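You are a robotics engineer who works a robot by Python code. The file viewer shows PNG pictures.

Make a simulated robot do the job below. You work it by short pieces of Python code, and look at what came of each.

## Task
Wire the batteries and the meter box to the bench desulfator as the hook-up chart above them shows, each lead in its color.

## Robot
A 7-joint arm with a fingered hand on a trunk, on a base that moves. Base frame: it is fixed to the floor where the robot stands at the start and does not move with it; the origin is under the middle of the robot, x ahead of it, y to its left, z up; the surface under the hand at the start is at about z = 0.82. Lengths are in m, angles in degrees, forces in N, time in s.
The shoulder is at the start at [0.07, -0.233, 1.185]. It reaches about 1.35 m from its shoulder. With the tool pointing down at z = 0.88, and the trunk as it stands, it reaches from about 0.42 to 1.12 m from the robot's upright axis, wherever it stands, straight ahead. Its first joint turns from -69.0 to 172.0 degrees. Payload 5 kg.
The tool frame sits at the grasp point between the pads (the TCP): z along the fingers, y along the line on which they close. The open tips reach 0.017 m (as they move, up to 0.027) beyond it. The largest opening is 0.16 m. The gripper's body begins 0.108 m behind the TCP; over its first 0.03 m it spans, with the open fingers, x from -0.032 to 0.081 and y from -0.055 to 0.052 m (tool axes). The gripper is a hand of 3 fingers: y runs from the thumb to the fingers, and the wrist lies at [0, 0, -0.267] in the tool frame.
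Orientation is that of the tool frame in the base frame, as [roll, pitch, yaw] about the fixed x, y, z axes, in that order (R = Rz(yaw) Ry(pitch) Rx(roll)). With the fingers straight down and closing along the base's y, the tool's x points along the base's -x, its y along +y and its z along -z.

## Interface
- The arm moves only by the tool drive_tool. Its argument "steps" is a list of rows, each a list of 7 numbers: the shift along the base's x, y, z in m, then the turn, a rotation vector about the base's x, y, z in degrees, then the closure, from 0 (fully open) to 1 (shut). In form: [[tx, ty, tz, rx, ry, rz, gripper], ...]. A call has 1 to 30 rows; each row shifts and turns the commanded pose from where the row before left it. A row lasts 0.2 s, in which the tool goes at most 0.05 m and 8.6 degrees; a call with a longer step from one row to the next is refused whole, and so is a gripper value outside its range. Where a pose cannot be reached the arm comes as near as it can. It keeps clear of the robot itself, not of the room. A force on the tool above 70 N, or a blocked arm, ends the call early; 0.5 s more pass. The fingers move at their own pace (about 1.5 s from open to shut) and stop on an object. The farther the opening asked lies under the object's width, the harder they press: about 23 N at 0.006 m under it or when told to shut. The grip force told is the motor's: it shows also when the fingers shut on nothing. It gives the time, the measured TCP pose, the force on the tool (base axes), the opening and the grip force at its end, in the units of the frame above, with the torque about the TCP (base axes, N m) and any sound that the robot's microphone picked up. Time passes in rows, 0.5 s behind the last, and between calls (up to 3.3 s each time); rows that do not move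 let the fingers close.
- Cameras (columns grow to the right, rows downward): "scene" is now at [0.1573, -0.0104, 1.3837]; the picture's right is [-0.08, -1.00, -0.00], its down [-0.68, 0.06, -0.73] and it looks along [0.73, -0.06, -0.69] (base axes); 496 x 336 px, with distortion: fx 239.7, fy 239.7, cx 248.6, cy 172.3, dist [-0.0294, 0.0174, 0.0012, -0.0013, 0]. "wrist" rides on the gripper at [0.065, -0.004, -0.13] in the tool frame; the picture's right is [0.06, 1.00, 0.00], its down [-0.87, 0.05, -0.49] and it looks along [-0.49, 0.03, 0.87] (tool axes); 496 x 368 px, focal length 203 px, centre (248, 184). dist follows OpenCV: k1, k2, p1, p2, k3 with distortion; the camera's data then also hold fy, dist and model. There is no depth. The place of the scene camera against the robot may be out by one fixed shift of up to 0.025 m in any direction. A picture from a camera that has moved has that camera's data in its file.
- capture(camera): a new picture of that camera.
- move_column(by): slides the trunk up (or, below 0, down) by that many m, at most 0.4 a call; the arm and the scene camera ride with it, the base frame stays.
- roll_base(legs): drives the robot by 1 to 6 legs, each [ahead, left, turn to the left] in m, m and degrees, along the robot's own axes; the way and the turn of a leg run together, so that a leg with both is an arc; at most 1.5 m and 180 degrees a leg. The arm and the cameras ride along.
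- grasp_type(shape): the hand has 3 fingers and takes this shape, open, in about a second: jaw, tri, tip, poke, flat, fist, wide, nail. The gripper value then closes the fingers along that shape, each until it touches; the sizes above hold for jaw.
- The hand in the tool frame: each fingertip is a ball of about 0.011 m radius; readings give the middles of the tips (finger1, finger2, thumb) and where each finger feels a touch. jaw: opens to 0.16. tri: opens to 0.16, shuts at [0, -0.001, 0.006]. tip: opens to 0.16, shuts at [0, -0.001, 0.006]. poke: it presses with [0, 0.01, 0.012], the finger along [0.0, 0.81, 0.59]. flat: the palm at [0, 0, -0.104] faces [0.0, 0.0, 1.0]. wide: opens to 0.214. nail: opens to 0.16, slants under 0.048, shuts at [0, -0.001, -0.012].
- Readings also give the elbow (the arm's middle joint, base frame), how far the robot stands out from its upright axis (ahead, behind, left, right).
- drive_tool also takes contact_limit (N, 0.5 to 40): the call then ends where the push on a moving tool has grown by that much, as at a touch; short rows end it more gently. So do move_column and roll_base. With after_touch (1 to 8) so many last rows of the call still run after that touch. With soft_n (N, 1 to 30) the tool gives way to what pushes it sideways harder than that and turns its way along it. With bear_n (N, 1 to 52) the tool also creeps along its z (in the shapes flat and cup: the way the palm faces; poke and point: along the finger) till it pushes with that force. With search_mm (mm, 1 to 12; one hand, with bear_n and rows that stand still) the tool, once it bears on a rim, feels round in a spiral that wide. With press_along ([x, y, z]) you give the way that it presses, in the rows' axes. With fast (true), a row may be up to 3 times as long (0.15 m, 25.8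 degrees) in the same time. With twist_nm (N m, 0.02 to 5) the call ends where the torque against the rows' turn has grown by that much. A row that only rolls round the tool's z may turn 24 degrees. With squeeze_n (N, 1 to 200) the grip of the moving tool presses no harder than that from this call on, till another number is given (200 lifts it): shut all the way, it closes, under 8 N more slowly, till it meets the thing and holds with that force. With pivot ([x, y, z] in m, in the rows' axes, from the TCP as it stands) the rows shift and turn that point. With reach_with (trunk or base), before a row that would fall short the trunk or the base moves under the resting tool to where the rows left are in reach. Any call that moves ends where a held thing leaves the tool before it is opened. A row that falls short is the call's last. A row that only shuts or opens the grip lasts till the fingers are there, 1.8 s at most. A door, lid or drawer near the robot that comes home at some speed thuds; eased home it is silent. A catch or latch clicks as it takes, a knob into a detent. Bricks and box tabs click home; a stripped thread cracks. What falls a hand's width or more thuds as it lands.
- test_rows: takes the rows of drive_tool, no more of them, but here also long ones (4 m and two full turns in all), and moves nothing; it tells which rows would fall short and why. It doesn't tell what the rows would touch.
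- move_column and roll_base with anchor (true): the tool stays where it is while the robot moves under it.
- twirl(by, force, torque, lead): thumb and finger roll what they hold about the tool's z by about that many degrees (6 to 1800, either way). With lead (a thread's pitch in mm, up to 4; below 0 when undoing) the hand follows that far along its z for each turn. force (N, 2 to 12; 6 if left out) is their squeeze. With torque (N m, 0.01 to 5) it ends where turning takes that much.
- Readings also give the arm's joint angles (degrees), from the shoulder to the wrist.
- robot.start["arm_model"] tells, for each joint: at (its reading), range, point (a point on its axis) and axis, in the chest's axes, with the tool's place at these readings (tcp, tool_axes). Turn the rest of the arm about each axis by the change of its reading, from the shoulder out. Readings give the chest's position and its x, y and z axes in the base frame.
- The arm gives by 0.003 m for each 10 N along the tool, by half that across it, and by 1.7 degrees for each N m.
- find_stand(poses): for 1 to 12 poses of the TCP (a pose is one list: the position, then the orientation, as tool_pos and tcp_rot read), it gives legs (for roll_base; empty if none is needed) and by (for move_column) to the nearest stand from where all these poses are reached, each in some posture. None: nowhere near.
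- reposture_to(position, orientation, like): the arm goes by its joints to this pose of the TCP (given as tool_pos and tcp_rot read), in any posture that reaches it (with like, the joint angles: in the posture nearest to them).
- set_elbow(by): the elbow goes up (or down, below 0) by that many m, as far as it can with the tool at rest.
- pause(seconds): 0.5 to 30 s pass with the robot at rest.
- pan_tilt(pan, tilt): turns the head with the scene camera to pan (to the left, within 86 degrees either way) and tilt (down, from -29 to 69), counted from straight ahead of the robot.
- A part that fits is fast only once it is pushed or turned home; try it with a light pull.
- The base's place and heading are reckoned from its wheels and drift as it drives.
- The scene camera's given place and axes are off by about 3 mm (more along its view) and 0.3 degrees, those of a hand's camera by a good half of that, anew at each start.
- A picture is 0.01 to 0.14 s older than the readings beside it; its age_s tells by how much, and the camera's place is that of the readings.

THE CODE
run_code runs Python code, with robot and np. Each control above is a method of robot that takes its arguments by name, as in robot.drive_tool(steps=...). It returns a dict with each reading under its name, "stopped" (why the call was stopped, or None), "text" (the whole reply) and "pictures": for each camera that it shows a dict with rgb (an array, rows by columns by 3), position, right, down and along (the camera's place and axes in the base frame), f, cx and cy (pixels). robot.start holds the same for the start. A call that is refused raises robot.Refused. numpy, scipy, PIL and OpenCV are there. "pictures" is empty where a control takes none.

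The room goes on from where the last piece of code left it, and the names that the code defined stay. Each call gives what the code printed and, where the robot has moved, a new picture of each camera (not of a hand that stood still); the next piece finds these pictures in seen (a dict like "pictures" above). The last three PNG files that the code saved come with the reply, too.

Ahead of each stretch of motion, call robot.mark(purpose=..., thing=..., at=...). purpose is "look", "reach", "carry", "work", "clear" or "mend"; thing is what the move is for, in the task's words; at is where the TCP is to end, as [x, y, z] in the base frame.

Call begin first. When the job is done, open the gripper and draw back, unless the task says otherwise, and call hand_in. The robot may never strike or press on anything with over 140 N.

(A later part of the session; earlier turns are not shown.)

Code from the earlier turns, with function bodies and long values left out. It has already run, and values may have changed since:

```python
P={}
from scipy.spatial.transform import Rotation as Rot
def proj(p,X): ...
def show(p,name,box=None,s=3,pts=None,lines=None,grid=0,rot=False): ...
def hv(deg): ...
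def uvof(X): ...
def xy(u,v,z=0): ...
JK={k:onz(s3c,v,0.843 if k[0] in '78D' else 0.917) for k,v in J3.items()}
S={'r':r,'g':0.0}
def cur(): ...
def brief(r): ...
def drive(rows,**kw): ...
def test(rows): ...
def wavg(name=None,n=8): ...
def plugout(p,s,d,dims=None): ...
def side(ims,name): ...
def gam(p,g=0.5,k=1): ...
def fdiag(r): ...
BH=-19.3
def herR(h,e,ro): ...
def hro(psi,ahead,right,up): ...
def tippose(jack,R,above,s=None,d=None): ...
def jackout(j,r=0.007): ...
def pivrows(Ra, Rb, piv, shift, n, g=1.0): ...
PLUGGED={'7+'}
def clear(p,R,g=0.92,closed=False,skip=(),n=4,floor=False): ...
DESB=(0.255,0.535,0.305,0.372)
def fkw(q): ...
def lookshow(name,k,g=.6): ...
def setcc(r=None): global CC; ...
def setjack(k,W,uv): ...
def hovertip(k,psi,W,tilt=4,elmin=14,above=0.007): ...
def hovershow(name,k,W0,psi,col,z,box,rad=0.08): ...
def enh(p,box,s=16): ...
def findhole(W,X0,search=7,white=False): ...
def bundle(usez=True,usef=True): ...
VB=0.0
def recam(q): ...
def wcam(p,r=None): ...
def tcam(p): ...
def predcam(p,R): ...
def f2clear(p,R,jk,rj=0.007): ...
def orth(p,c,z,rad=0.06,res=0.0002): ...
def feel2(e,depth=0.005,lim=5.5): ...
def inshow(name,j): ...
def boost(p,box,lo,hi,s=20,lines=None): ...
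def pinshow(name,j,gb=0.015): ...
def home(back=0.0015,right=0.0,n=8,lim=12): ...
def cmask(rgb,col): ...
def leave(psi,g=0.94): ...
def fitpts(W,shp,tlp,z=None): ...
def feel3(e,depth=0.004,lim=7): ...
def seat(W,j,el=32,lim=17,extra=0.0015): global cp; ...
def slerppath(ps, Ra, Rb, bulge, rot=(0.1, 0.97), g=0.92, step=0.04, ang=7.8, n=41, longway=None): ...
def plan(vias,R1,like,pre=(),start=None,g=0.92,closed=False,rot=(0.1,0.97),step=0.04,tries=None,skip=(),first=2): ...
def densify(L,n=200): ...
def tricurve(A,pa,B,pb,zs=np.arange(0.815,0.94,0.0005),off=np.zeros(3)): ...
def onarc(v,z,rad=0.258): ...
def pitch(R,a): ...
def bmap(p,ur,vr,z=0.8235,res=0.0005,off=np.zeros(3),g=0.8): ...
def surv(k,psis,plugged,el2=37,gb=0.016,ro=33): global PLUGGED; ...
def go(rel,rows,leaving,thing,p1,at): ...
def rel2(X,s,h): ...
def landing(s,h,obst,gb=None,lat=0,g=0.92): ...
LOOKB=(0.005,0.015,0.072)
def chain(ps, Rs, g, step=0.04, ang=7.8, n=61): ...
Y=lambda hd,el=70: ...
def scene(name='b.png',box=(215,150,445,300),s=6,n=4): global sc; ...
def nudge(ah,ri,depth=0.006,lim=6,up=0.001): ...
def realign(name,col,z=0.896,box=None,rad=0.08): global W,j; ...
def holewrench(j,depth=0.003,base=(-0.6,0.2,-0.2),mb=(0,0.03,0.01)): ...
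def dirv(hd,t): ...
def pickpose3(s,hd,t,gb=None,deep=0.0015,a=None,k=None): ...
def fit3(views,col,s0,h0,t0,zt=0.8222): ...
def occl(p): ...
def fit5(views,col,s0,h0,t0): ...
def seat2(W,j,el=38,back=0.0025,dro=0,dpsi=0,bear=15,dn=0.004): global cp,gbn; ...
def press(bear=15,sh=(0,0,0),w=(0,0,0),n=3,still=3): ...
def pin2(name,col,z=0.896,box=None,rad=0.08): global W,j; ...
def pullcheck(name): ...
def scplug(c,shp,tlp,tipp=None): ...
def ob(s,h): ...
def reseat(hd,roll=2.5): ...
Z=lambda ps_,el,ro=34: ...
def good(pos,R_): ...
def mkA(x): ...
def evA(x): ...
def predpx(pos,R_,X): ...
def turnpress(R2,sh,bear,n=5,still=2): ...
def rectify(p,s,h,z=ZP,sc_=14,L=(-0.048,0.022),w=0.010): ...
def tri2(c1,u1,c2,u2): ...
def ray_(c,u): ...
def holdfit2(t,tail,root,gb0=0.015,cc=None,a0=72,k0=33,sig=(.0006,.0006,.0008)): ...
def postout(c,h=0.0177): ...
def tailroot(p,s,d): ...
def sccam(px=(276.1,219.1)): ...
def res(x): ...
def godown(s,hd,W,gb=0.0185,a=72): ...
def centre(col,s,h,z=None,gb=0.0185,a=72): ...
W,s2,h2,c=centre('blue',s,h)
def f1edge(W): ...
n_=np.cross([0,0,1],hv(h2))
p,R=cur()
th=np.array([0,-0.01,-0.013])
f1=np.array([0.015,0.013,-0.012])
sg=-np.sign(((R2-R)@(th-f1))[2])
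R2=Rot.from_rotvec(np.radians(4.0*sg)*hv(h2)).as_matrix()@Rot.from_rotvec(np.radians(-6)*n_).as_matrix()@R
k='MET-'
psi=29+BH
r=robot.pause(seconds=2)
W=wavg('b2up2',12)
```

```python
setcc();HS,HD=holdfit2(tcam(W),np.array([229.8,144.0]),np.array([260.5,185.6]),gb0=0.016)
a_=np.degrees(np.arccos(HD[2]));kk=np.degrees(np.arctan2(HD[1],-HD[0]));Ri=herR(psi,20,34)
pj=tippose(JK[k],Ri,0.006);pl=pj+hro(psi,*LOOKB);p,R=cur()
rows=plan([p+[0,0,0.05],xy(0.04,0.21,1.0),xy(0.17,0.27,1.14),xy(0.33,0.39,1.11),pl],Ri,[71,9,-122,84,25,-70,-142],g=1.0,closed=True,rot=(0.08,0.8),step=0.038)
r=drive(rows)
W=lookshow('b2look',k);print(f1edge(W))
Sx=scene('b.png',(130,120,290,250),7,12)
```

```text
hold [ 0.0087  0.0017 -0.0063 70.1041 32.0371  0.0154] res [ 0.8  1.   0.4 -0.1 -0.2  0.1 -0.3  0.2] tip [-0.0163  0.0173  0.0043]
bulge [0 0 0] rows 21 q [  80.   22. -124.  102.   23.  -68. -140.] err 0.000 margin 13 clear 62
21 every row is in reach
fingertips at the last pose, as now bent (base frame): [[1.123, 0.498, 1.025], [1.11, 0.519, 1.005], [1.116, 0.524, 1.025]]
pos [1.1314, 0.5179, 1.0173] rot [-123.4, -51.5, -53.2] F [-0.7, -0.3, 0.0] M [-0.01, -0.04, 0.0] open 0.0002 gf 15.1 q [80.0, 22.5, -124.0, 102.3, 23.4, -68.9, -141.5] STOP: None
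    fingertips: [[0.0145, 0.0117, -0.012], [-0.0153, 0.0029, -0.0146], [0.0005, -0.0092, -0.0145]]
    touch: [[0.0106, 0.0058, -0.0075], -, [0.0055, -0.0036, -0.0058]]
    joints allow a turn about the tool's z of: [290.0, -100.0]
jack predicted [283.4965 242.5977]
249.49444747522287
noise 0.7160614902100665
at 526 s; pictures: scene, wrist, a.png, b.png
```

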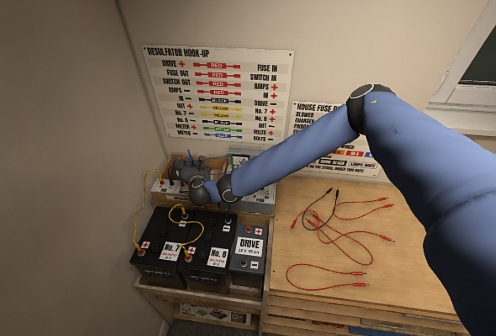

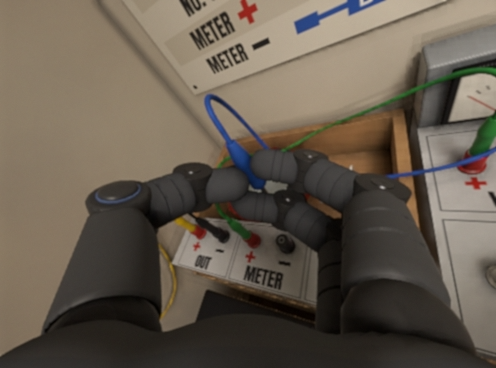

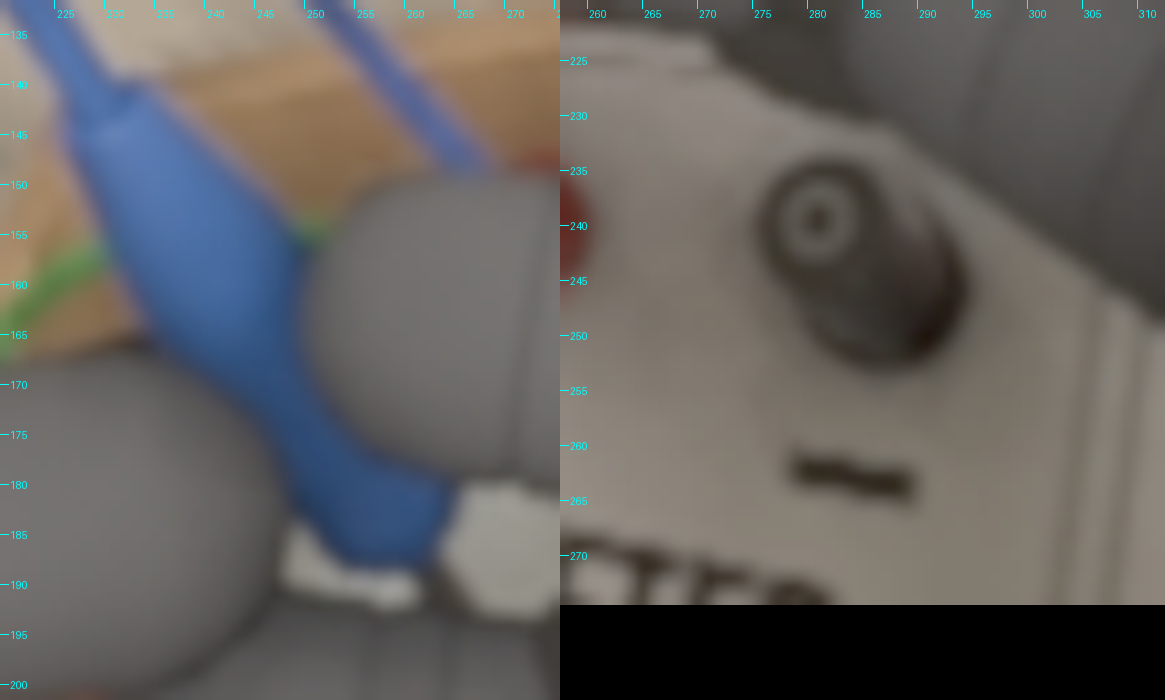

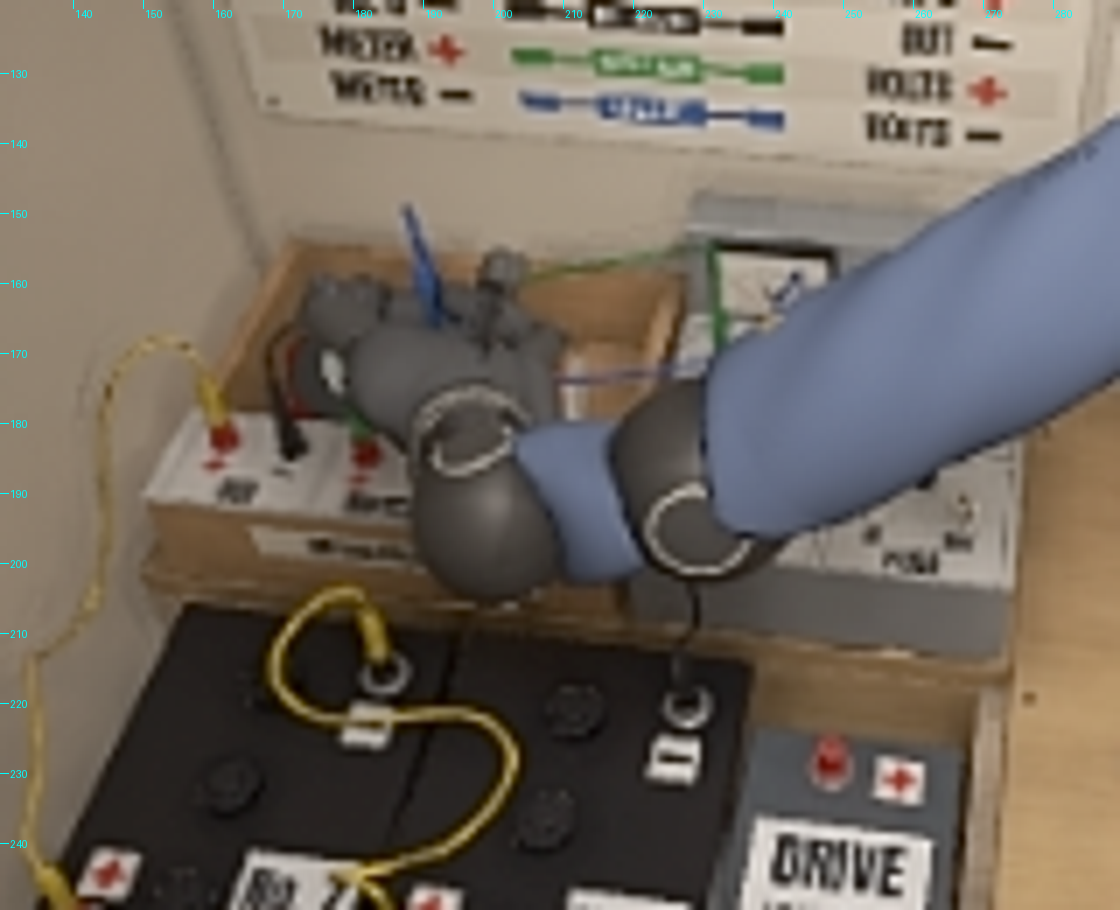

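```python
import inspect
print(k,psi,S['r']['tool_pos'],S['r']['grip_force'] if 'grip_force' in S['r'] else S['r'].keys())
W=P['b2look']
setcc(); HS,HD=holdfit2(tcam(W),np.array([230.3,142.5]),np.array([262,187.]),gb0=.016)
setjack(k,W,(281.0,239.3)); W0=W
uv=proj(W,JK[k]+[0,0,VB])
side([show(gam(W,.6),None,(220,132,276,202),10,grid=5,lines=list(plugout(tcam(W),HS,HD))),show(gam(W,.6),None,(uv[0]-25,uv[1]-22,uv[0]+30,uv[1]+33),11,grid=5,lines=jackout(JK[k]+[0,0,VB])[:2])],'a.png')
print(np.degrees(np.arccos(HD[2])),np.degrees(np.arctan2(HD[1],-HD[0])))
rows,ph,Ri=hovertip(k,psi,W,tilt=1)
print(ph,len(rows))
test(rows)
```

```text
MET- 9.7 [1.1314, 0.5179, 1.0173] dict_keys(['stopped', 'text', 'clock', 'tool_pos', 'tcp_rot', 'ft_force', 'moment', 'opening', 'gripper_force', 'shape', 'fingertips', 'touch', 'joint angles', 'elbow', "joints allow a turn about the tool's z of", 'trunk travel left (down, up)', 'robot x, y, heading', 'stands out', 'chest position', 'chest axes', 'head pan, tilt', 'pictures'])
hold [ 0.0088  0.0021 -0.006  76.5893 33.1517  0.0163] res [ 1.4  1.9  0.8  0.1 -0.4  0.3 -0.5  0.4] tip [-0.0174  0.0192  0.0015]
MET- moved mm [4.2 2.3 0. ]
76.58932269729458 33.151687132563445
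el 14 [('boxes', (-0.0039, 'f2p')), ('IN+', (0.0051, 'f1m')), ('MET+plug', (0.012, 'thm')), ('IN-', (0.0165, 'f1p'))]
[1.126  0.5356 0.9454] 5
5 every row is in reach
fingertips at the last pose, as now bent (base frame): [[1.117, 0.517, 0.952], [1.105, 0.539, 0.934], [1.11, 0.542, 0.952]]
at 526 s; pictures: scene, wrist, a.png
```

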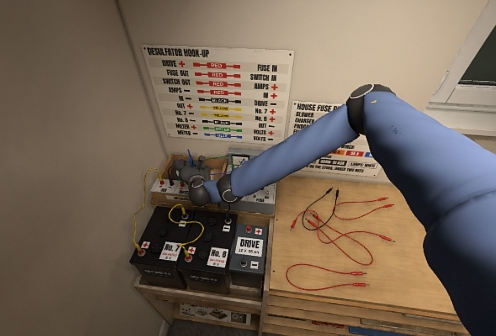

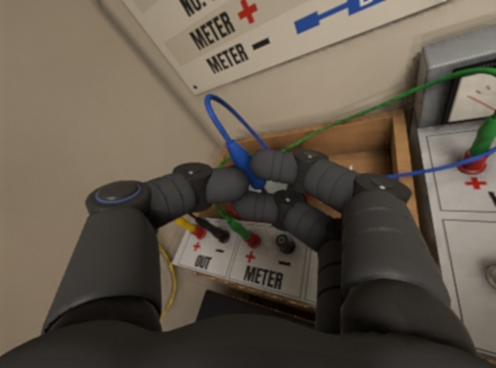

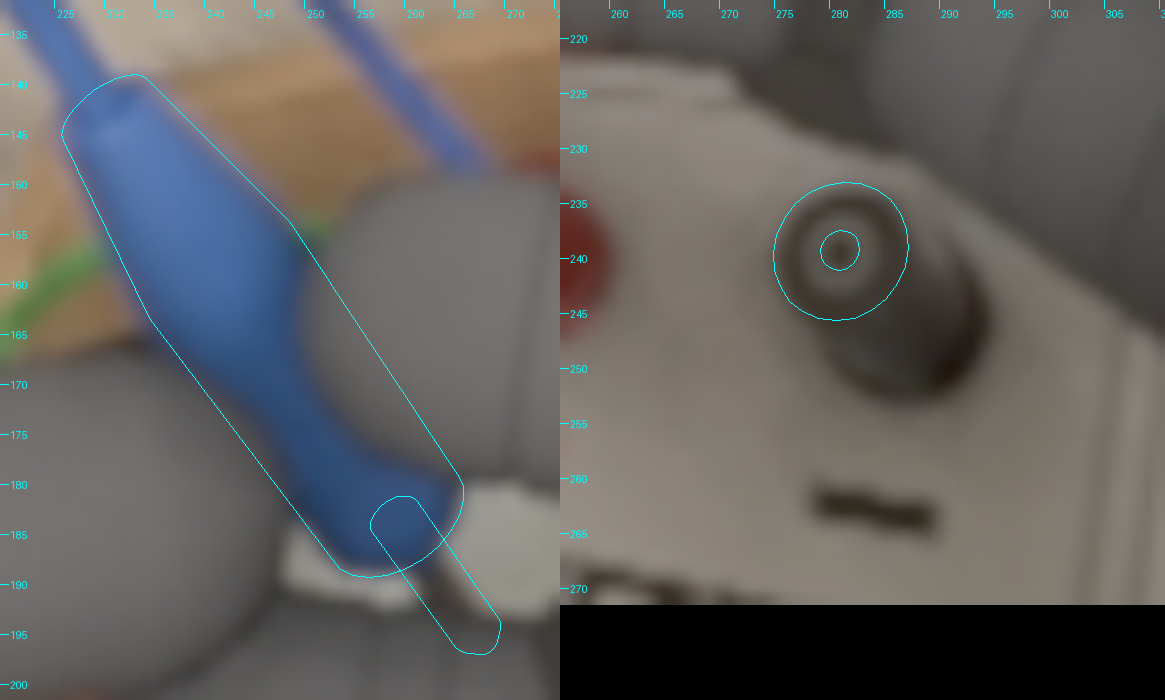

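```python
for ps in (5,9.7,15):
  for el in (14,16,18,20):
    Ri=herR(ps,el,33.15);ph=tippose(JK[k],Ri,0.007)
    print(ps,el,clear(ph-[0,0,.007+.004],Ri,closed=True,skip=(k,)))
print({kk:np.round(uvof(v),3) for kk,v in JK.items()})
```

```text
5 14 [('boxes', (-0.0023, 'f2p')), ('IN+', (0.0077, 'f1m')), ('MET+plug', (0.0098, 'thm')), ('MET+', (0.0201, 'f2n'))]
5 16 [('boxes', (-0.0002, 'f2p')), ('MET+plug', (0.0083, 'thm')), ('IN+', (0.0086, 'f1m')), ('MET+', (0.0198, 'f2n'))]
5 18 [('boxes', (0.002, 'f2p')), ('MET+plug', (0.0068, 'thm')), ('IN+', (0.0094, 'f1m')), ('MET+', (0.0195, 'f2n'))]
5 20 [('boxes', (0.0041, 'f2p')), ('MET+plug', (0.0053, 'thm')), ('IN+', (0.0101, 'f1m')), ('MET+', (0.0192, 'f2n'))]
9.7 14 [('boxes', (-0.0023, 'f2p')), ('IN+', (0.0069, 'f1m')), ('MET+plug', (0.0127, 'thm')), ('IN-', (0.0174, 'f1p'))]
9.7 16 [('boxes', (-0.0002, 'f2p')), ('IN+', (0.008, 'f1m')), ('MET+plug', (0.0111, 'thm')), ('IN-', (0.0183, 'f1p'))]
9.7 18 [('boxes', (0.002, 'f2p')), ('IN+', (0.009, 'f1m')), ('MET+plug', (0.0096, 'thm')), ('IN-', (0.0192, 'f1p'))]
9.7 20 [('boxes', (0.0041, 'f2p')), ('MET+plug', (0.008, 'thm')), ('IN+', (0.01, 'f1m')), ('MET+', (0.0202, 'f2n'))]
15 14 [('boxes', (-0.0023, 'f2p')), ('IN+', (0.0067, 'f1m')), ('IN-', (0.0124, 'f1p')), ('MET+plug', (0.0159, 'thm'))]
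15 16 [('boxes', (-0.0002, 'f2p')), ('IN+', (0.0072, 'f2m')), ('IN-', (0.0136, 'f1p')), ('MET+plug', (0.0143, 'thm'))]
15 18 [('boxes', (0.002, 'f2p')), ('IN+', (0.0072, 'f2m')), ('MET+plug', (0.0127, 'thm')), ('IN-', (0.0149, 'f1p'))]
15 20 [('boxes', (0.0041, 'f2p')), ('IN+', (0.0072, 'f2m')), ('MET+plug', (0.0112, 'thm')), ('IN-', (0.0162, 'f1p'))]
{'OUT+': array([0.508, 0.355, 0.914]), 'OUT-': array([0.464, 0.354, 0.914]), 'MET+': array([0.416, 0.355, 0.914]), 'MET-': array([0.372, 0.355, 0.914]), 'IN+': array([0.323, 0.354, 0.914]), 'IN-': array([0.279, 0.355, 0.914]), 'V+': array([0.209, 0.452, 0.914]), 'V-': array([0.157, 0.453, 0.914]), 'A+': array([0.097, 0.453, 0.914]), 'A-': array([0.044, 0.452, 0.914]), 'SWI': array([0.209, 0.352, 0.914]), 'SWO': array([0.157, 0.352, 0.914]), 'FUI': array([0.097, 0.353, 0.914]), 'FUO': array([0.045, 0.352, 0.914]), '7-': array([0.381, 0.246, 0.846]), '8-': array([0.196, 0.246, 0.847]), 'D+': array([0.105, 0.214, 0.847]), 'D-': array([0.108, 0.079, 0.847]), '8+': array([0.31 , 0.067, 0.847]), '7+': array([0.493, 0.065, 0.846])}
at 526 s; pictures: none, as the robot has not moved
```

```python
HS,HD=holdfit2(tcam(W),np.array([230.3,142.5]),np.array([261.3,187.3]),gb0=.016)
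rows,ph,Ri=hovertip(k,psi,W,tilt=3)
robot.mark(purpose="carry", thing="blue lead's second plug to METER−", at=list(map(float,ph)))
r=drive(rows,contact_limit=6)
W,j,e=hovershow('b2hov',k,W0,psi,'blue',0.896,DESB,0.08)
```

```text
hold [ 0.0087  0.0019 -0.0061 76.313  32.3347  0.0161] res [ 1.1  1.5  0.6  0.  -0.3  0.2 -0.4  0.3] tip [-0.0177  0.0186  0.0015]
el 17 [('boxes', (-0.0012, 'f2p')), ('IN+', (0.0067, 'f1m')), ('MET+plug', (0.0103, 'thm')), ('IN-', (0.0172, 'f1p'))]
pos [1.1232, 0.5363, 0.9462] rot [-119.1, -53.7, -56.1] F [-1.1, 1.0, -0.3] M [-0.02, 0.0, 0.01] open 0.0002 gf 15.1 q [80.0, 13.4, -137.5, 94.7, 37.8, -70.1, -141.4] STOP: None
    fingertips: [[0.0145, 0.0117, -0.012], [-0.0153, 0.0029, -0.0146], [0.0005, -0.0092, -0.0145]]
    touch: [[0.0112, 0.0065, -0.0064], -, [0.0053, -0.0035, -0.0055]]
    joints allow a turn about the tool's z of: [340.0, -60.0]
align mm [-0.51 -0.93  0.  ] ncc 0.97 n 5219
tip->jack ahead 2.5 right 1.6 down 8.4 mm pin lean ahead -2.9 right -0.3 deg
at 529 s; pictures: scene, wrist, a.png
```

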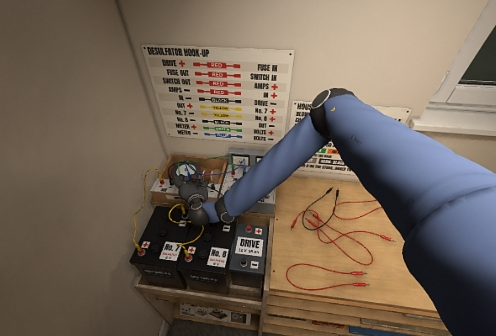

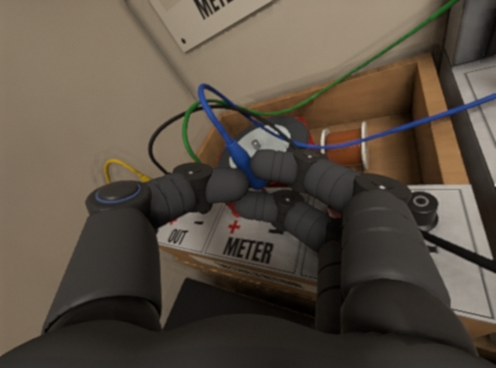

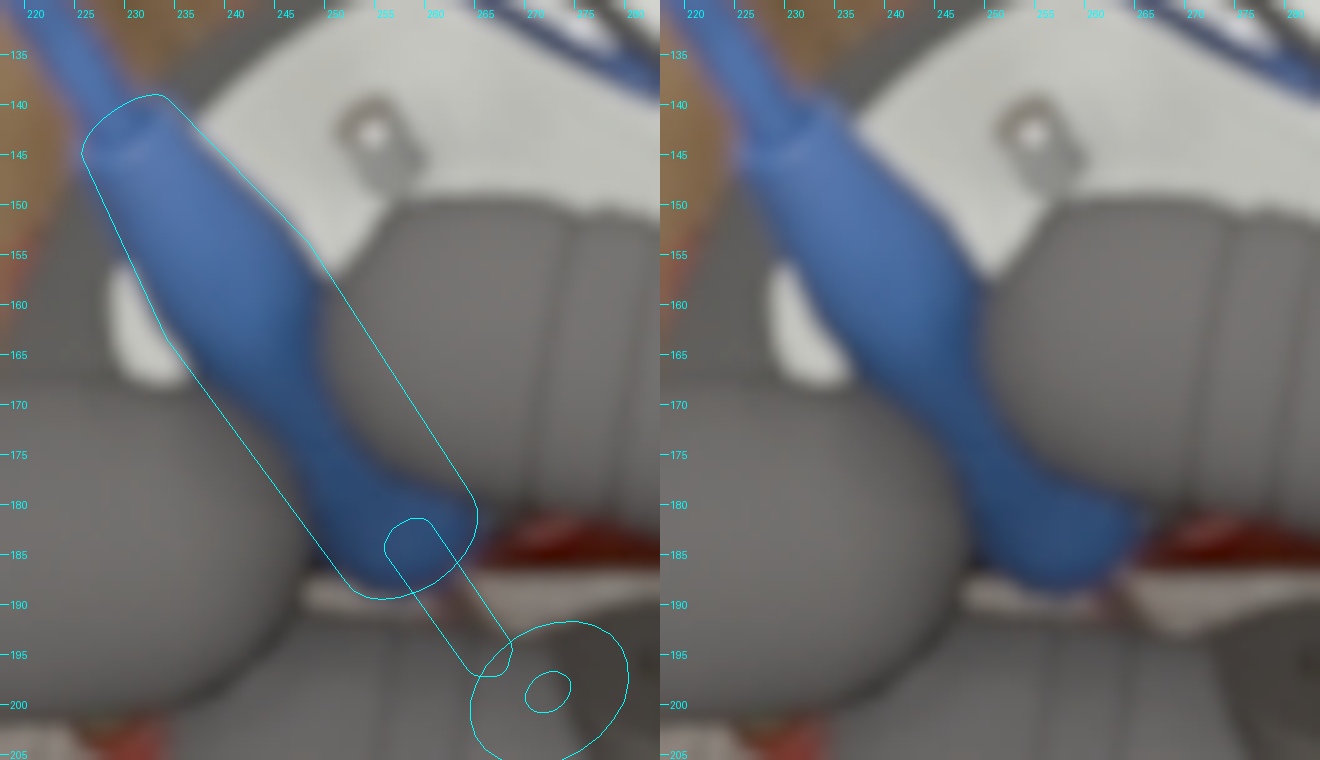

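```python
robot.mark(purpose="work", thing="press the blue plug into METER−", at=list(map(float,cur()[0]+e-[0,0,0.012])))
r=feel3(e+hro(psi,0,0.0004,0),0.005,7)
realign('b2f1','blue',box=DESB)
holewrench(j)
```

```text
pos [1.1254, 0.5356, 0.9365] rot [-119.4, -53.7, -55.8] F [-4.3, -1.0, 1.8] M [-0.06, 0.1, -0.08] open 0.0002 gf 22.5 q [78.4, 13.6, -136.7, 93.2, 38.2, -69.1, -142.4] STOP: stopped in row 8: the force on the tool changed by as much as was asked; the commanded pose now lies on the row's line, as far along as the tool got
    fingertips: [[0.0145, 0.0117, -0.012], [-0.0145, 0.0028, -0.0141], [0.0003, -0.0088, -0.0126]]
    touch: [[0.0112, 0.0048, -0.0055], [-0.0117, 0.0073, -0.0091], [0.0035, -0.004, -0.0063]]
    joints allow a turn about the tool's z of: [340.0, -60.0]
    stopped in row 8: the force on the tool changed by as much as was asked; the commanded pose now lies on the row's line, as far along as the tool got
align mm [-0.62 -0.97 -0.01] ncc 0.97 n 5105
tip->jack ahead 1.0 right 0.2 down -1.5 mm pin lean ahead -3.1 right -0.2 deg
(np.float64(2.8), 'f2d')
F [-3.7 -1.2  2. ] M at hole [-0.013 -0.033 -0.064]
at 531 s; pictures: scene, wrist, a.png
```

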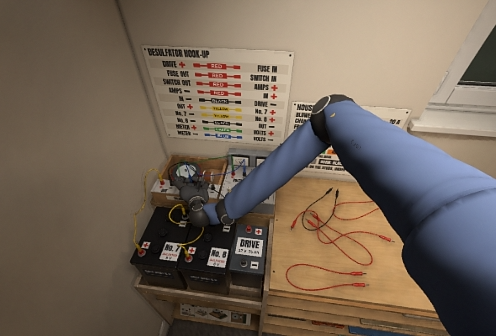

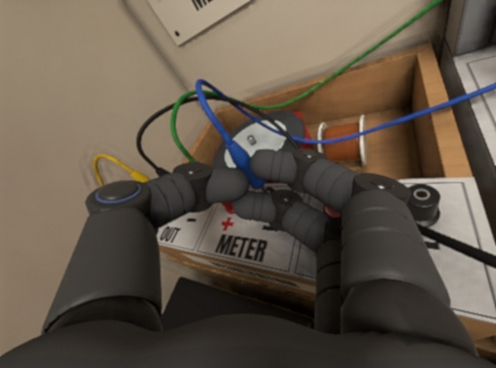

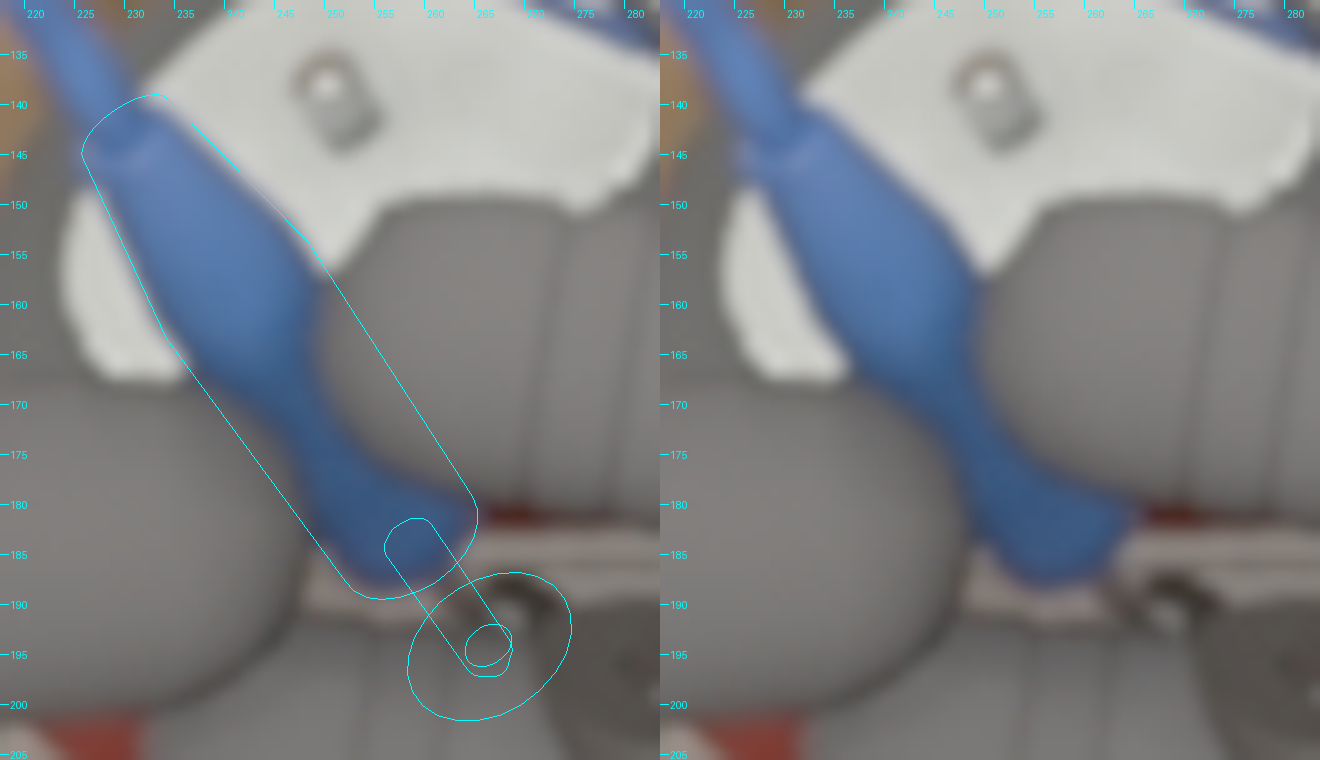

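```python
press(8,sh=hro(psi,-0.0007,0.0002,0),n=2,still=2)
realign('b2f2','blue',box=DESB)
holewrench(j)
```

```text
pos [1.125, 0.5352, 0.9347] rot [-119.5, -53.8, -55.8] F [-3.6, -1.6, 7.3] M [-0.09, 0.14, -0.05] open 0.0002 gf 21.7 q [78.3, 13.5, -136.7, 93.1, 38.2, -69.1, -142.3] STOP: None
    mean force: [-3.62, -1.19, 6.87]
    fingertips: [[0.0145, 0.0117, -0.012], [-0.0145, 0.0028, -0.0141], [0.0003, -0.0088, -0.0126]]
    touch: [[0.011, 0.005, -0.0066], [-0.0112, 0.0077, -0.0089], [0.0033, -0.003, -0.006]]
    joints allow a turn about the tool's z of: [340.0, -60.0]
align mm [-0.48 -1.08 -0.01] ncc 0.97 n 5049
tip->jack ahead 1.1 right 0.5 down -2.6 mm pin lean ahead -3.2 right -0.2 deg
(np.float64(2.3), 'f2d')
F [-3.  -1.8  7.5] M at hole [ 0.013  0.015 -0.042]
at 532 s; pictures: scene, wrist, a.png
```

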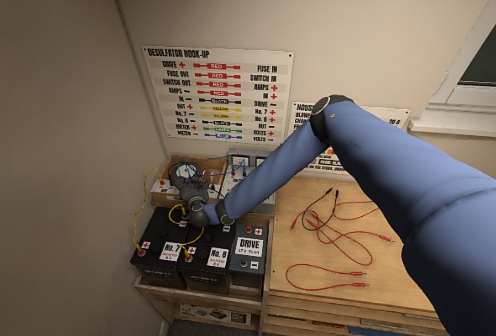

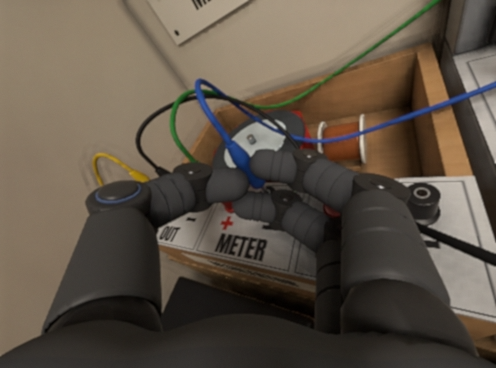

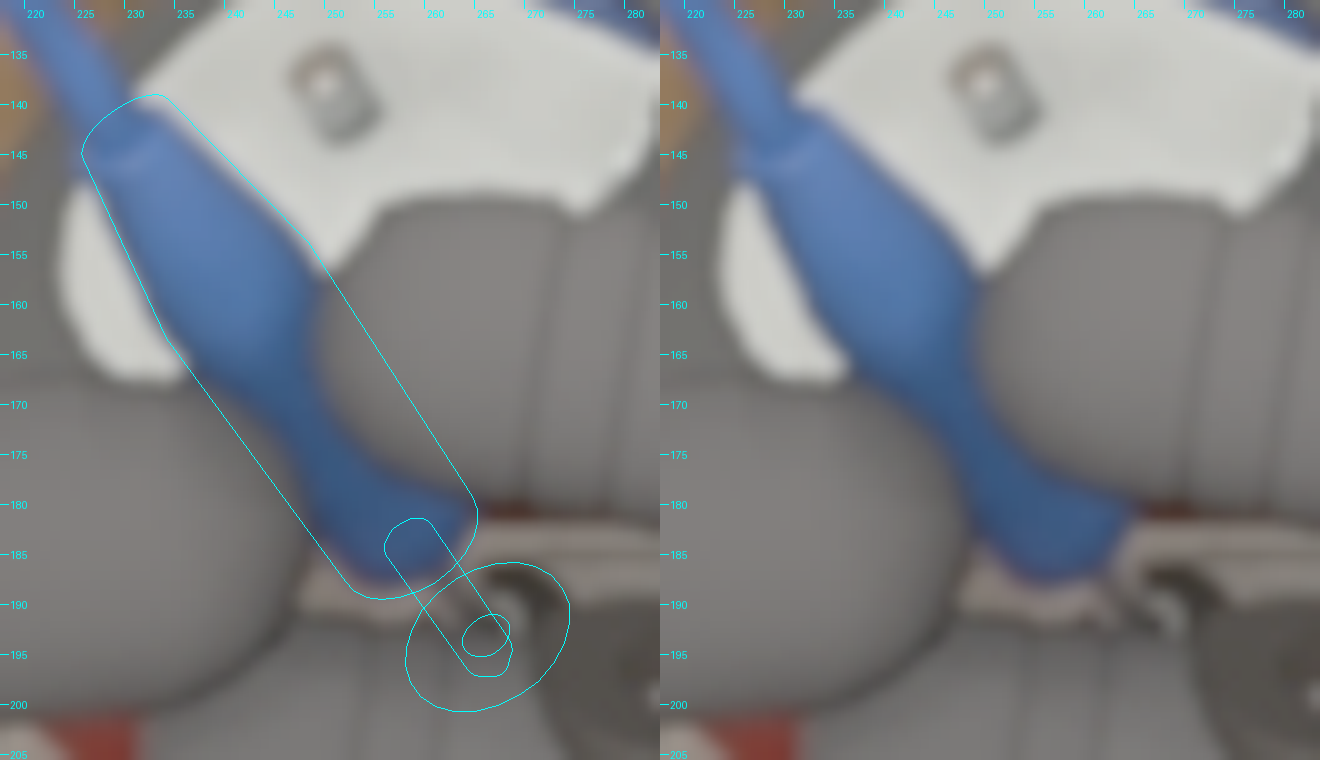

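```python
ok=seat2(W,j,el=40,back=0.0025);print('snap',ok)
pin2('b2s1','blue',box=DESB)
```

```text
pinch->jack ahead -0.7 right 0.4, to go 13.4
pos [1.1225, 0.5346, 0.9292] rot [-146.6, -40.6, -35.9] F [5.3, 2.8, 2.5] M [0.05, -0.07, 0.06] open 0.0002 gf 22.0 q [61.8, 24.6, -92.0, 96.2, -22.1, -62.1, -130.5] STOP: None
    fingertips: [[0.0151, 0.0123, -0.0107], [-0.0145, 0.0028, -0.0141], [0.0001, -0.0113, -0.013]]
    touch: [[0.0103, 0.0049, -0.0058], -, [0.0036, -0.0046, -0.0045]]
    joints allow a turn about the tool's z of: [210.0, -100.0]
F [5.9 2.6 2.7] M at hole [0.022 0.008 0.008]
pos [1.1221, 0.5347, 0.9267] rot [-147.0, -40.6, -35.6] F [1.7, 0.7, 15.1] M [-0.08, -0.1, -0.01] open 0.0002 gf 22.1 q [61.6, 24.3, -91.8, 95.7, -22.7, -62.0, -130.4] STOP: None
    mean force: [2.47, 1.54, 11.17]
    fingertips: [[0.0151, 0.0123, -0.0107], [-0.0145, 0.0028, -0.0141], [0.0001, -0.0113, -0.013]]
    touch: [[0.0105, 0.005, -0.0045], -, [0.0048, -0.0038, -0.0053]]
    joints allow a turn about the tool's z of: [210.0, -100.0]
snap False
align mm [ 0.44 -0.72 -0.  ] ncc 0.98 n 2686
pinch rel jack mm: ahead 0.0 right 0.7 up 22.9 (np.float64(7.2), 'f2d')
F [ 2.3  0.5 15.3] M at hole [ 0.02  -0.081 -0.037]
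at 535 s; pictures: scene, wrist, a.png
```

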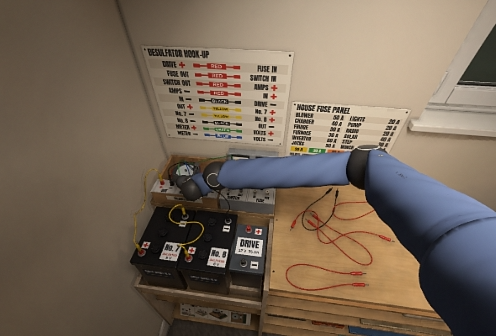

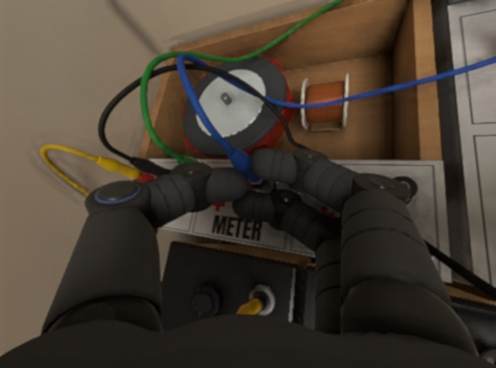

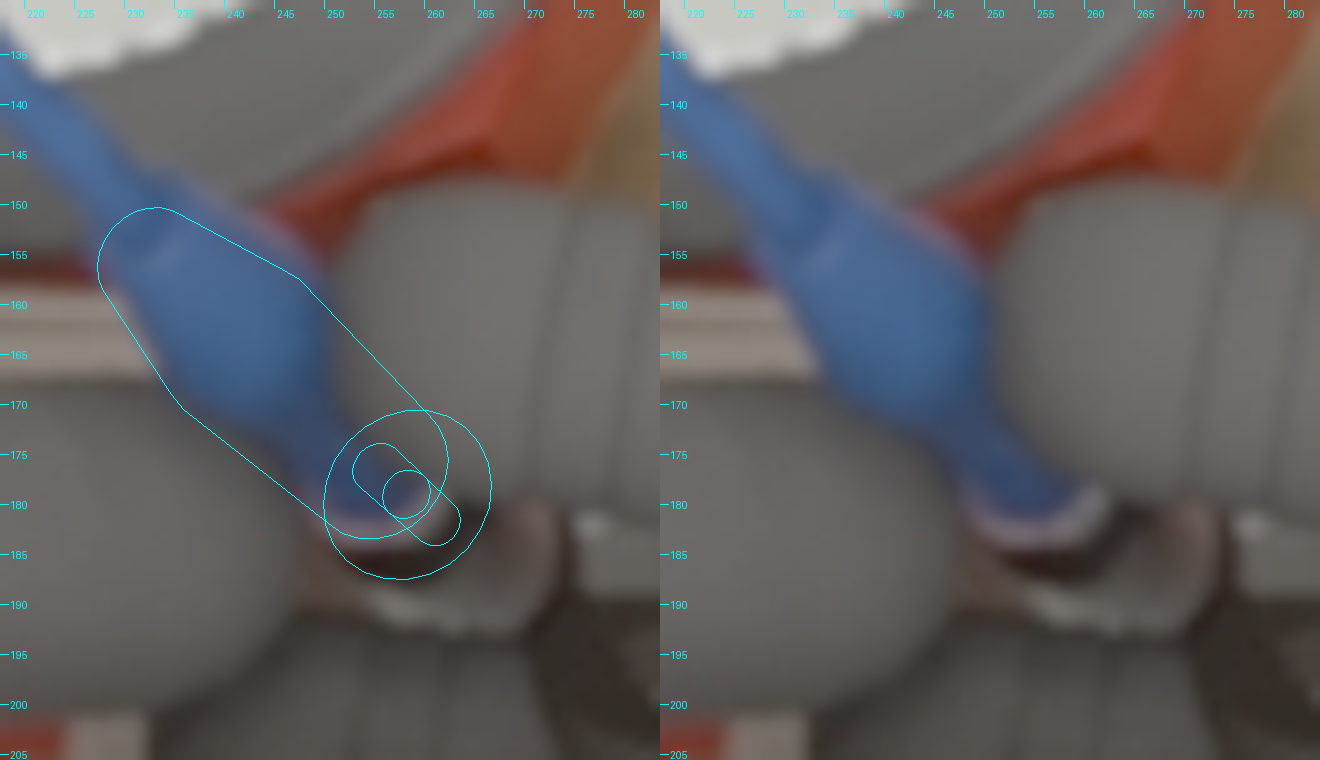

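```python
ok=press(15,sh=hro(psi,-0.0015,0,0),w=(0.5,-2.5,0));print('snap',ok)
pin2('b2s2','blue',box=DESB)
```

```text
pos [1.1206, 0.5336, 0.9215] rot [-144.7, -42.1, -37.0] F [4.5, 1.0, 10.8] M [-0.06, -0.09, 0.02] open 0.0002 gf 22.1 q [63.5, 24.5, -97.4, 96.1, -14.6, -62.2, -132.7] STOP: None
    mean force: [4.84, 1.49, 8.79]
    fingertips: [[0.0151, 0.0123, -0.0107], [-0.0145, 0.0028, -0.0141], [0.0001, -0.0113, -0.013]]
    touch: [[0.0107, 0.0043, -0.0058], -, [0.0039, -0.0042, -0.0057]]
    joints allow a turn about the tool's z of: [210.0, -100.0]
    heard: snap
snap True
align mm [ 0.34 -1.25 -0.  ] ncc 0.97 n 2638
pinch rel jack mm: ahead -1.7 right 0.8 up 16.6 (np.float64(4.8), 'f2d')
F [ 5.1  0.8 11. ] M at hole [ 0.003 -0.041 -0.025]
at 537 s; pictures: scene, wrist, a.png
```

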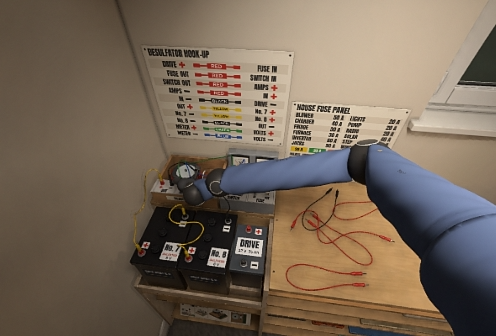

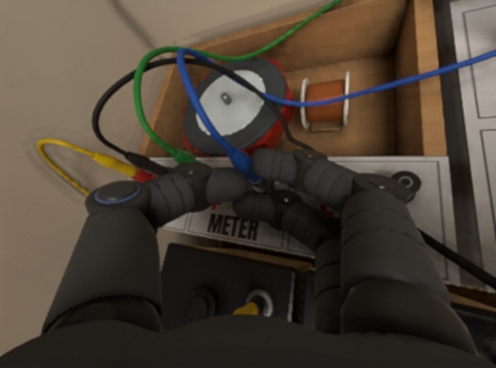

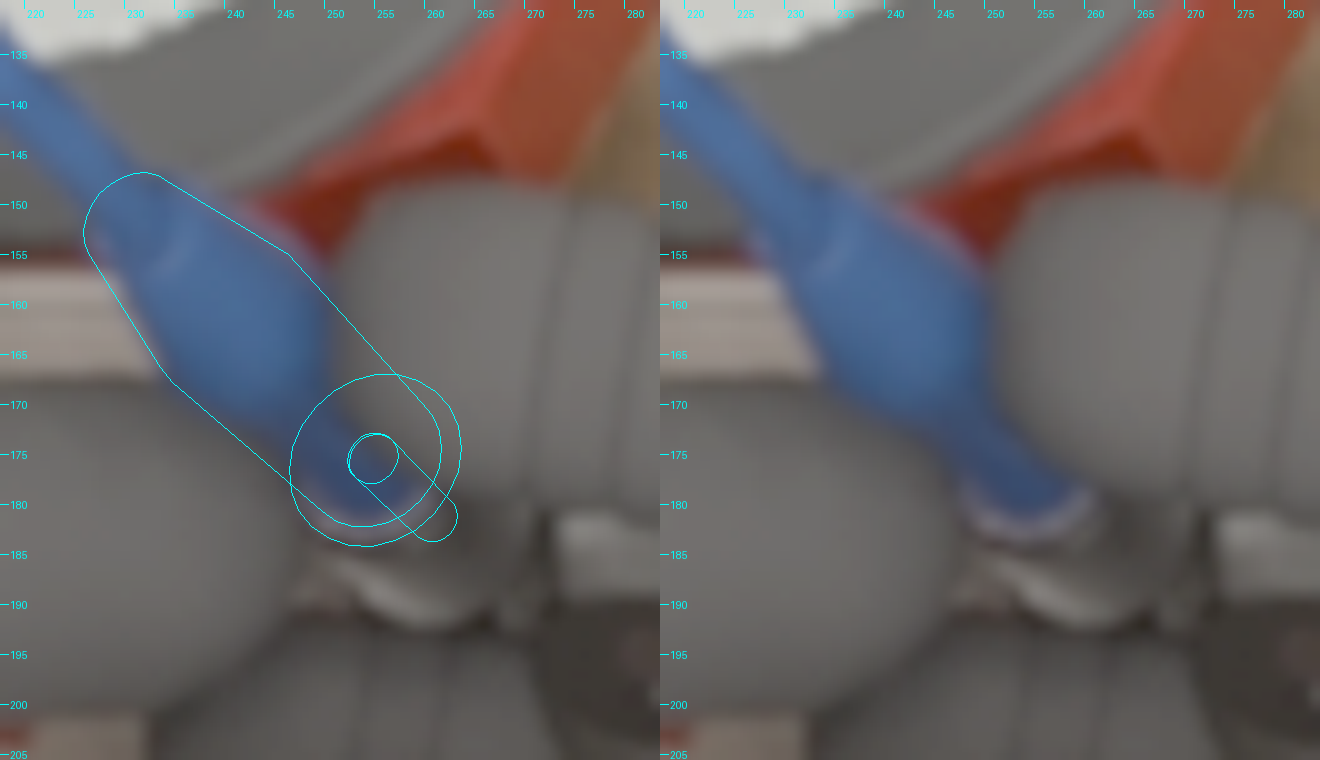

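```python
pullcheck('METER−')
PLUGGED.add('MET-');JK[k]=j.copy()
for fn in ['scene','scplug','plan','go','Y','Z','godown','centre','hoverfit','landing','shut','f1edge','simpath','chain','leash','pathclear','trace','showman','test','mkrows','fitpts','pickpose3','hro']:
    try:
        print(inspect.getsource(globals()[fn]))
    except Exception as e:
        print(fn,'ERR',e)
```

```text
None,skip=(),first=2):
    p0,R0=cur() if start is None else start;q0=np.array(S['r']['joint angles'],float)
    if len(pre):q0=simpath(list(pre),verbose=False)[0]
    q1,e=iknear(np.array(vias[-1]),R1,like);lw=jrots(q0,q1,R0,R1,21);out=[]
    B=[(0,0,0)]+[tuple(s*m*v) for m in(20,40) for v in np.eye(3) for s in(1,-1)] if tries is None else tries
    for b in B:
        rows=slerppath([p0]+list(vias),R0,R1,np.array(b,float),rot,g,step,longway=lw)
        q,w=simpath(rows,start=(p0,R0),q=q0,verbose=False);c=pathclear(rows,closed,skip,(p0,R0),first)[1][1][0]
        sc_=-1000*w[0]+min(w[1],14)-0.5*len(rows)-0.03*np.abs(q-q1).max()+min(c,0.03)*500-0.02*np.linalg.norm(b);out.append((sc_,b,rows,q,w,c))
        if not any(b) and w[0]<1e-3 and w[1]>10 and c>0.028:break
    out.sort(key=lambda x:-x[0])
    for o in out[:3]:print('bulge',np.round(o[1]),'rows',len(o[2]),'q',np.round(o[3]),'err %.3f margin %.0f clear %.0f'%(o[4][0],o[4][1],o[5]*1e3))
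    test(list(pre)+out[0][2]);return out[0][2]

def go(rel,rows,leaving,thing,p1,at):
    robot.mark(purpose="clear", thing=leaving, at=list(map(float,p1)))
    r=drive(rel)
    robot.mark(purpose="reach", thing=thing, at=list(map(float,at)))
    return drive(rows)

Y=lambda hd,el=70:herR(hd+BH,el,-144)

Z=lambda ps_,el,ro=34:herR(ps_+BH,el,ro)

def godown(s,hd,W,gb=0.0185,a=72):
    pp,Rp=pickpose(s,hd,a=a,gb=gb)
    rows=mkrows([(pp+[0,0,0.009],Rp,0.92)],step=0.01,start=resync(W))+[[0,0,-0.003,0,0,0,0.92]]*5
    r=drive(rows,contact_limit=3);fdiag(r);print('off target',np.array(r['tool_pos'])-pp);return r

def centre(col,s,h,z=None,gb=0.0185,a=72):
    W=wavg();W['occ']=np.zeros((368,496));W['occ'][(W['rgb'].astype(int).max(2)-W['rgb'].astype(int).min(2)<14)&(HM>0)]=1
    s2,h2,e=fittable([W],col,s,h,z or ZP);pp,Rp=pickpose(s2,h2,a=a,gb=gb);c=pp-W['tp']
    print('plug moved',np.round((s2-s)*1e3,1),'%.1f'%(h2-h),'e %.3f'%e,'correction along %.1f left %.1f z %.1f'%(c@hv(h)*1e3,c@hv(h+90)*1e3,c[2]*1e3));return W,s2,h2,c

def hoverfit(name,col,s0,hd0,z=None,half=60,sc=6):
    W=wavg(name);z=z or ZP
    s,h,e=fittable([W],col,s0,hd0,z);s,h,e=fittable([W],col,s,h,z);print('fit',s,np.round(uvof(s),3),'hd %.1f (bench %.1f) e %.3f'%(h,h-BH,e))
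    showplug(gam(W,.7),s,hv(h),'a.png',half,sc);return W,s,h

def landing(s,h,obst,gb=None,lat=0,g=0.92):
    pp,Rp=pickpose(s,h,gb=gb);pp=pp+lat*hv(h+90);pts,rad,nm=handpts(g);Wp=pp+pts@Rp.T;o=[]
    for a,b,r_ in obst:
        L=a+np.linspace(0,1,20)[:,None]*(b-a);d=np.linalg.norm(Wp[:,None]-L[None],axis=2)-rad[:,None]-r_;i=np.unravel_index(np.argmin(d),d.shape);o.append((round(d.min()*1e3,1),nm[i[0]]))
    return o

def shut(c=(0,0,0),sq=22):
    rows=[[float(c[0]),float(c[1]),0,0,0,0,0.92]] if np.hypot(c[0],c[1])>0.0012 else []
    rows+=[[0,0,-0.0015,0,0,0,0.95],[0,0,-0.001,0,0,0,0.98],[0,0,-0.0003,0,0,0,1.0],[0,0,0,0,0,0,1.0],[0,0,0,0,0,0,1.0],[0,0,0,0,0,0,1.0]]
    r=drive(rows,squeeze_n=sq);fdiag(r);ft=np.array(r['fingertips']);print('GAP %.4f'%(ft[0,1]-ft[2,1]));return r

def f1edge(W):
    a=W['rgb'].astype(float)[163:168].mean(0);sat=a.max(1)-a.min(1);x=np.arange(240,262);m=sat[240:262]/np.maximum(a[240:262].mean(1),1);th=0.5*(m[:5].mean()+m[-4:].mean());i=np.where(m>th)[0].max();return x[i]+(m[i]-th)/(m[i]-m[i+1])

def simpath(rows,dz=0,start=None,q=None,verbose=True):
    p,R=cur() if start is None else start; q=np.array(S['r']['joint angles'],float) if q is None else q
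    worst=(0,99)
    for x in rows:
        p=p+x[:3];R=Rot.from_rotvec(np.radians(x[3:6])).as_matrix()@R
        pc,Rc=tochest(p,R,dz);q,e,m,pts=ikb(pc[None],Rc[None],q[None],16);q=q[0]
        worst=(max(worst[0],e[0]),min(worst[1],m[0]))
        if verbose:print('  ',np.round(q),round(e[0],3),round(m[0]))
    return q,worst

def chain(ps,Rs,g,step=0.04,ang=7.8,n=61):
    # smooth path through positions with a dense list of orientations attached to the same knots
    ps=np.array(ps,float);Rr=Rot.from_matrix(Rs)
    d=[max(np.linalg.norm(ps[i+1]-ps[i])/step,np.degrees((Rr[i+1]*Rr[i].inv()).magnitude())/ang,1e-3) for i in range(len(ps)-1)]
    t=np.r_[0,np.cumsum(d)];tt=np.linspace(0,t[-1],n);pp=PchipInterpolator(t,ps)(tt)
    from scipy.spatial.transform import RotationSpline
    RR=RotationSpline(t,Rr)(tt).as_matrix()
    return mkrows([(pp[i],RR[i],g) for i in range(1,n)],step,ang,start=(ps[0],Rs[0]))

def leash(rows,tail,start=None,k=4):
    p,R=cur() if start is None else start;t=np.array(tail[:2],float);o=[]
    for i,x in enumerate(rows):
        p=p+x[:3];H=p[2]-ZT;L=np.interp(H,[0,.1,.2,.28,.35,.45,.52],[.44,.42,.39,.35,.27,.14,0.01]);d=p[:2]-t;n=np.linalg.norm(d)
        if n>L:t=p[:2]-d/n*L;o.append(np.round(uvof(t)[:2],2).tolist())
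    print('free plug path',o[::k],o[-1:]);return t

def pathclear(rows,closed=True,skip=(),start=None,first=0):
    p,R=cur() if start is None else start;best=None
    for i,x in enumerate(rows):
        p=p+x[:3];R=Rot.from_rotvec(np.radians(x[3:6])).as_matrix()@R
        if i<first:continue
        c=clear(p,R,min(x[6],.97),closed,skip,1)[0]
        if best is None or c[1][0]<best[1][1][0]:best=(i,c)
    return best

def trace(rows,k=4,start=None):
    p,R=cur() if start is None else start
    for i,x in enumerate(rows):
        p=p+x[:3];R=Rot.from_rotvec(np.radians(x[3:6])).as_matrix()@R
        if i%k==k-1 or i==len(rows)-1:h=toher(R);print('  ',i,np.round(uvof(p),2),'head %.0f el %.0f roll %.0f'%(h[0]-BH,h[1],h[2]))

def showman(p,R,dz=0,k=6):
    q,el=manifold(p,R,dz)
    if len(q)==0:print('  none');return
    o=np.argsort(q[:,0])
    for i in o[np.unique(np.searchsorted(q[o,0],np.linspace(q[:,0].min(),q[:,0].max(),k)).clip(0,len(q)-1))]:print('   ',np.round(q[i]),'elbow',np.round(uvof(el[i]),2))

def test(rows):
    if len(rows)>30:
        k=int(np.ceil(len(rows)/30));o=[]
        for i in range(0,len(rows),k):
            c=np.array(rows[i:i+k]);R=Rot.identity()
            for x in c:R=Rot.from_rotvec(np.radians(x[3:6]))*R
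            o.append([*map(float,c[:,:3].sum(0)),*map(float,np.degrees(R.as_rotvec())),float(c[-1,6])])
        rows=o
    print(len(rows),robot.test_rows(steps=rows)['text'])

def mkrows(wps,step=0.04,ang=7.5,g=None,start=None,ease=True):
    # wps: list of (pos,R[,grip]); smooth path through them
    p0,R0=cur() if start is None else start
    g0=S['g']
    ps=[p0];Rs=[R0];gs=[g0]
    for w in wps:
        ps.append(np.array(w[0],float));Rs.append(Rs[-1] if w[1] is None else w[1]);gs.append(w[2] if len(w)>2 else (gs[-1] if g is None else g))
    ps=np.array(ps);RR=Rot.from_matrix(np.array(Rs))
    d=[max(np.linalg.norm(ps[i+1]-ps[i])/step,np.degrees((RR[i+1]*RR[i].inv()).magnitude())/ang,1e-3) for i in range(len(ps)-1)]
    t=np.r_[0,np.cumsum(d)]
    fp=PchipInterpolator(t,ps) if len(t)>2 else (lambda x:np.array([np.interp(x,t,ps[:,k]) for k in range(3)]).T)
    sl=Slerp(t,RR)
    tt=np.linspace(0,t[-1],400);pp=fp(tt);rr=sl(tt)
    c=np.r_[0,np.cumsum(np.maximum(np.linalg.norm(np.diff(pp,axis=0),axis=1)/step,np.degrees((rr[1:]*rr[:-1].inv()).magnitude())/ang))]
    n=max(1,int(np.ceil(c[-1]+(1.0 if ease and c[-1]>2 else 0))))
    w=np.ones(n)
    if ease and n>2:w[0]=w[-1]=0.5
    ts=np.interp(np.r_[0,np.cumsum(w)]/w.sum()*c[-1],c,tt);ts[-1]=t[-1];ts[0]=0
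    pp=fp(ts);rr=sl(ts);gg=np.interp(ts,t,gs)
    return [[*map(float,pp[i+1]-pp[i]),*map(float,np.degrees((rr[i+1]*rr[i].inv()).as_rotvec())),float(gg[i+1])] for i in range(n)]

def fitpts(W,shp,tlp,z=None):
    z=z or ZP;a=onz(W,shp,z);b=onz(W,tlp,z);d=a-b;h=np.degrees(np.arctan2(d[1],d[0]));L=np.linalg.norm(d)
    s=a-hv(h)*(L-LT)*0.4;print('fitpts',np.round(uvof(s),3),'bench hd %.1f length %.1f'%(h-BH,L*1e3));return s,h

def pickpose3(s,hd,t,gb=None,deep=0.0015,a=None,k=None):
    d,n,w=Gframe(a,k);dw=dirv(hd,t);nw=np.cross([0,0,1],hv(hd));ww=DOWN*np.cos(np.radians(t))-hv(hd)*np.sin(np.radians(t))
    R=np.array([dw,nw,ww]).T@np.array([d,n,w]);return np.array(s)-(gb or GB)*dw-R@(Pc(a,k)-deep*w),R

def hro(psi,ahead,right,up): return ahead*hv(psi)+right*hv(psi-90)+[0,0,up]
at 539 s; pictures: scene, wrist
```

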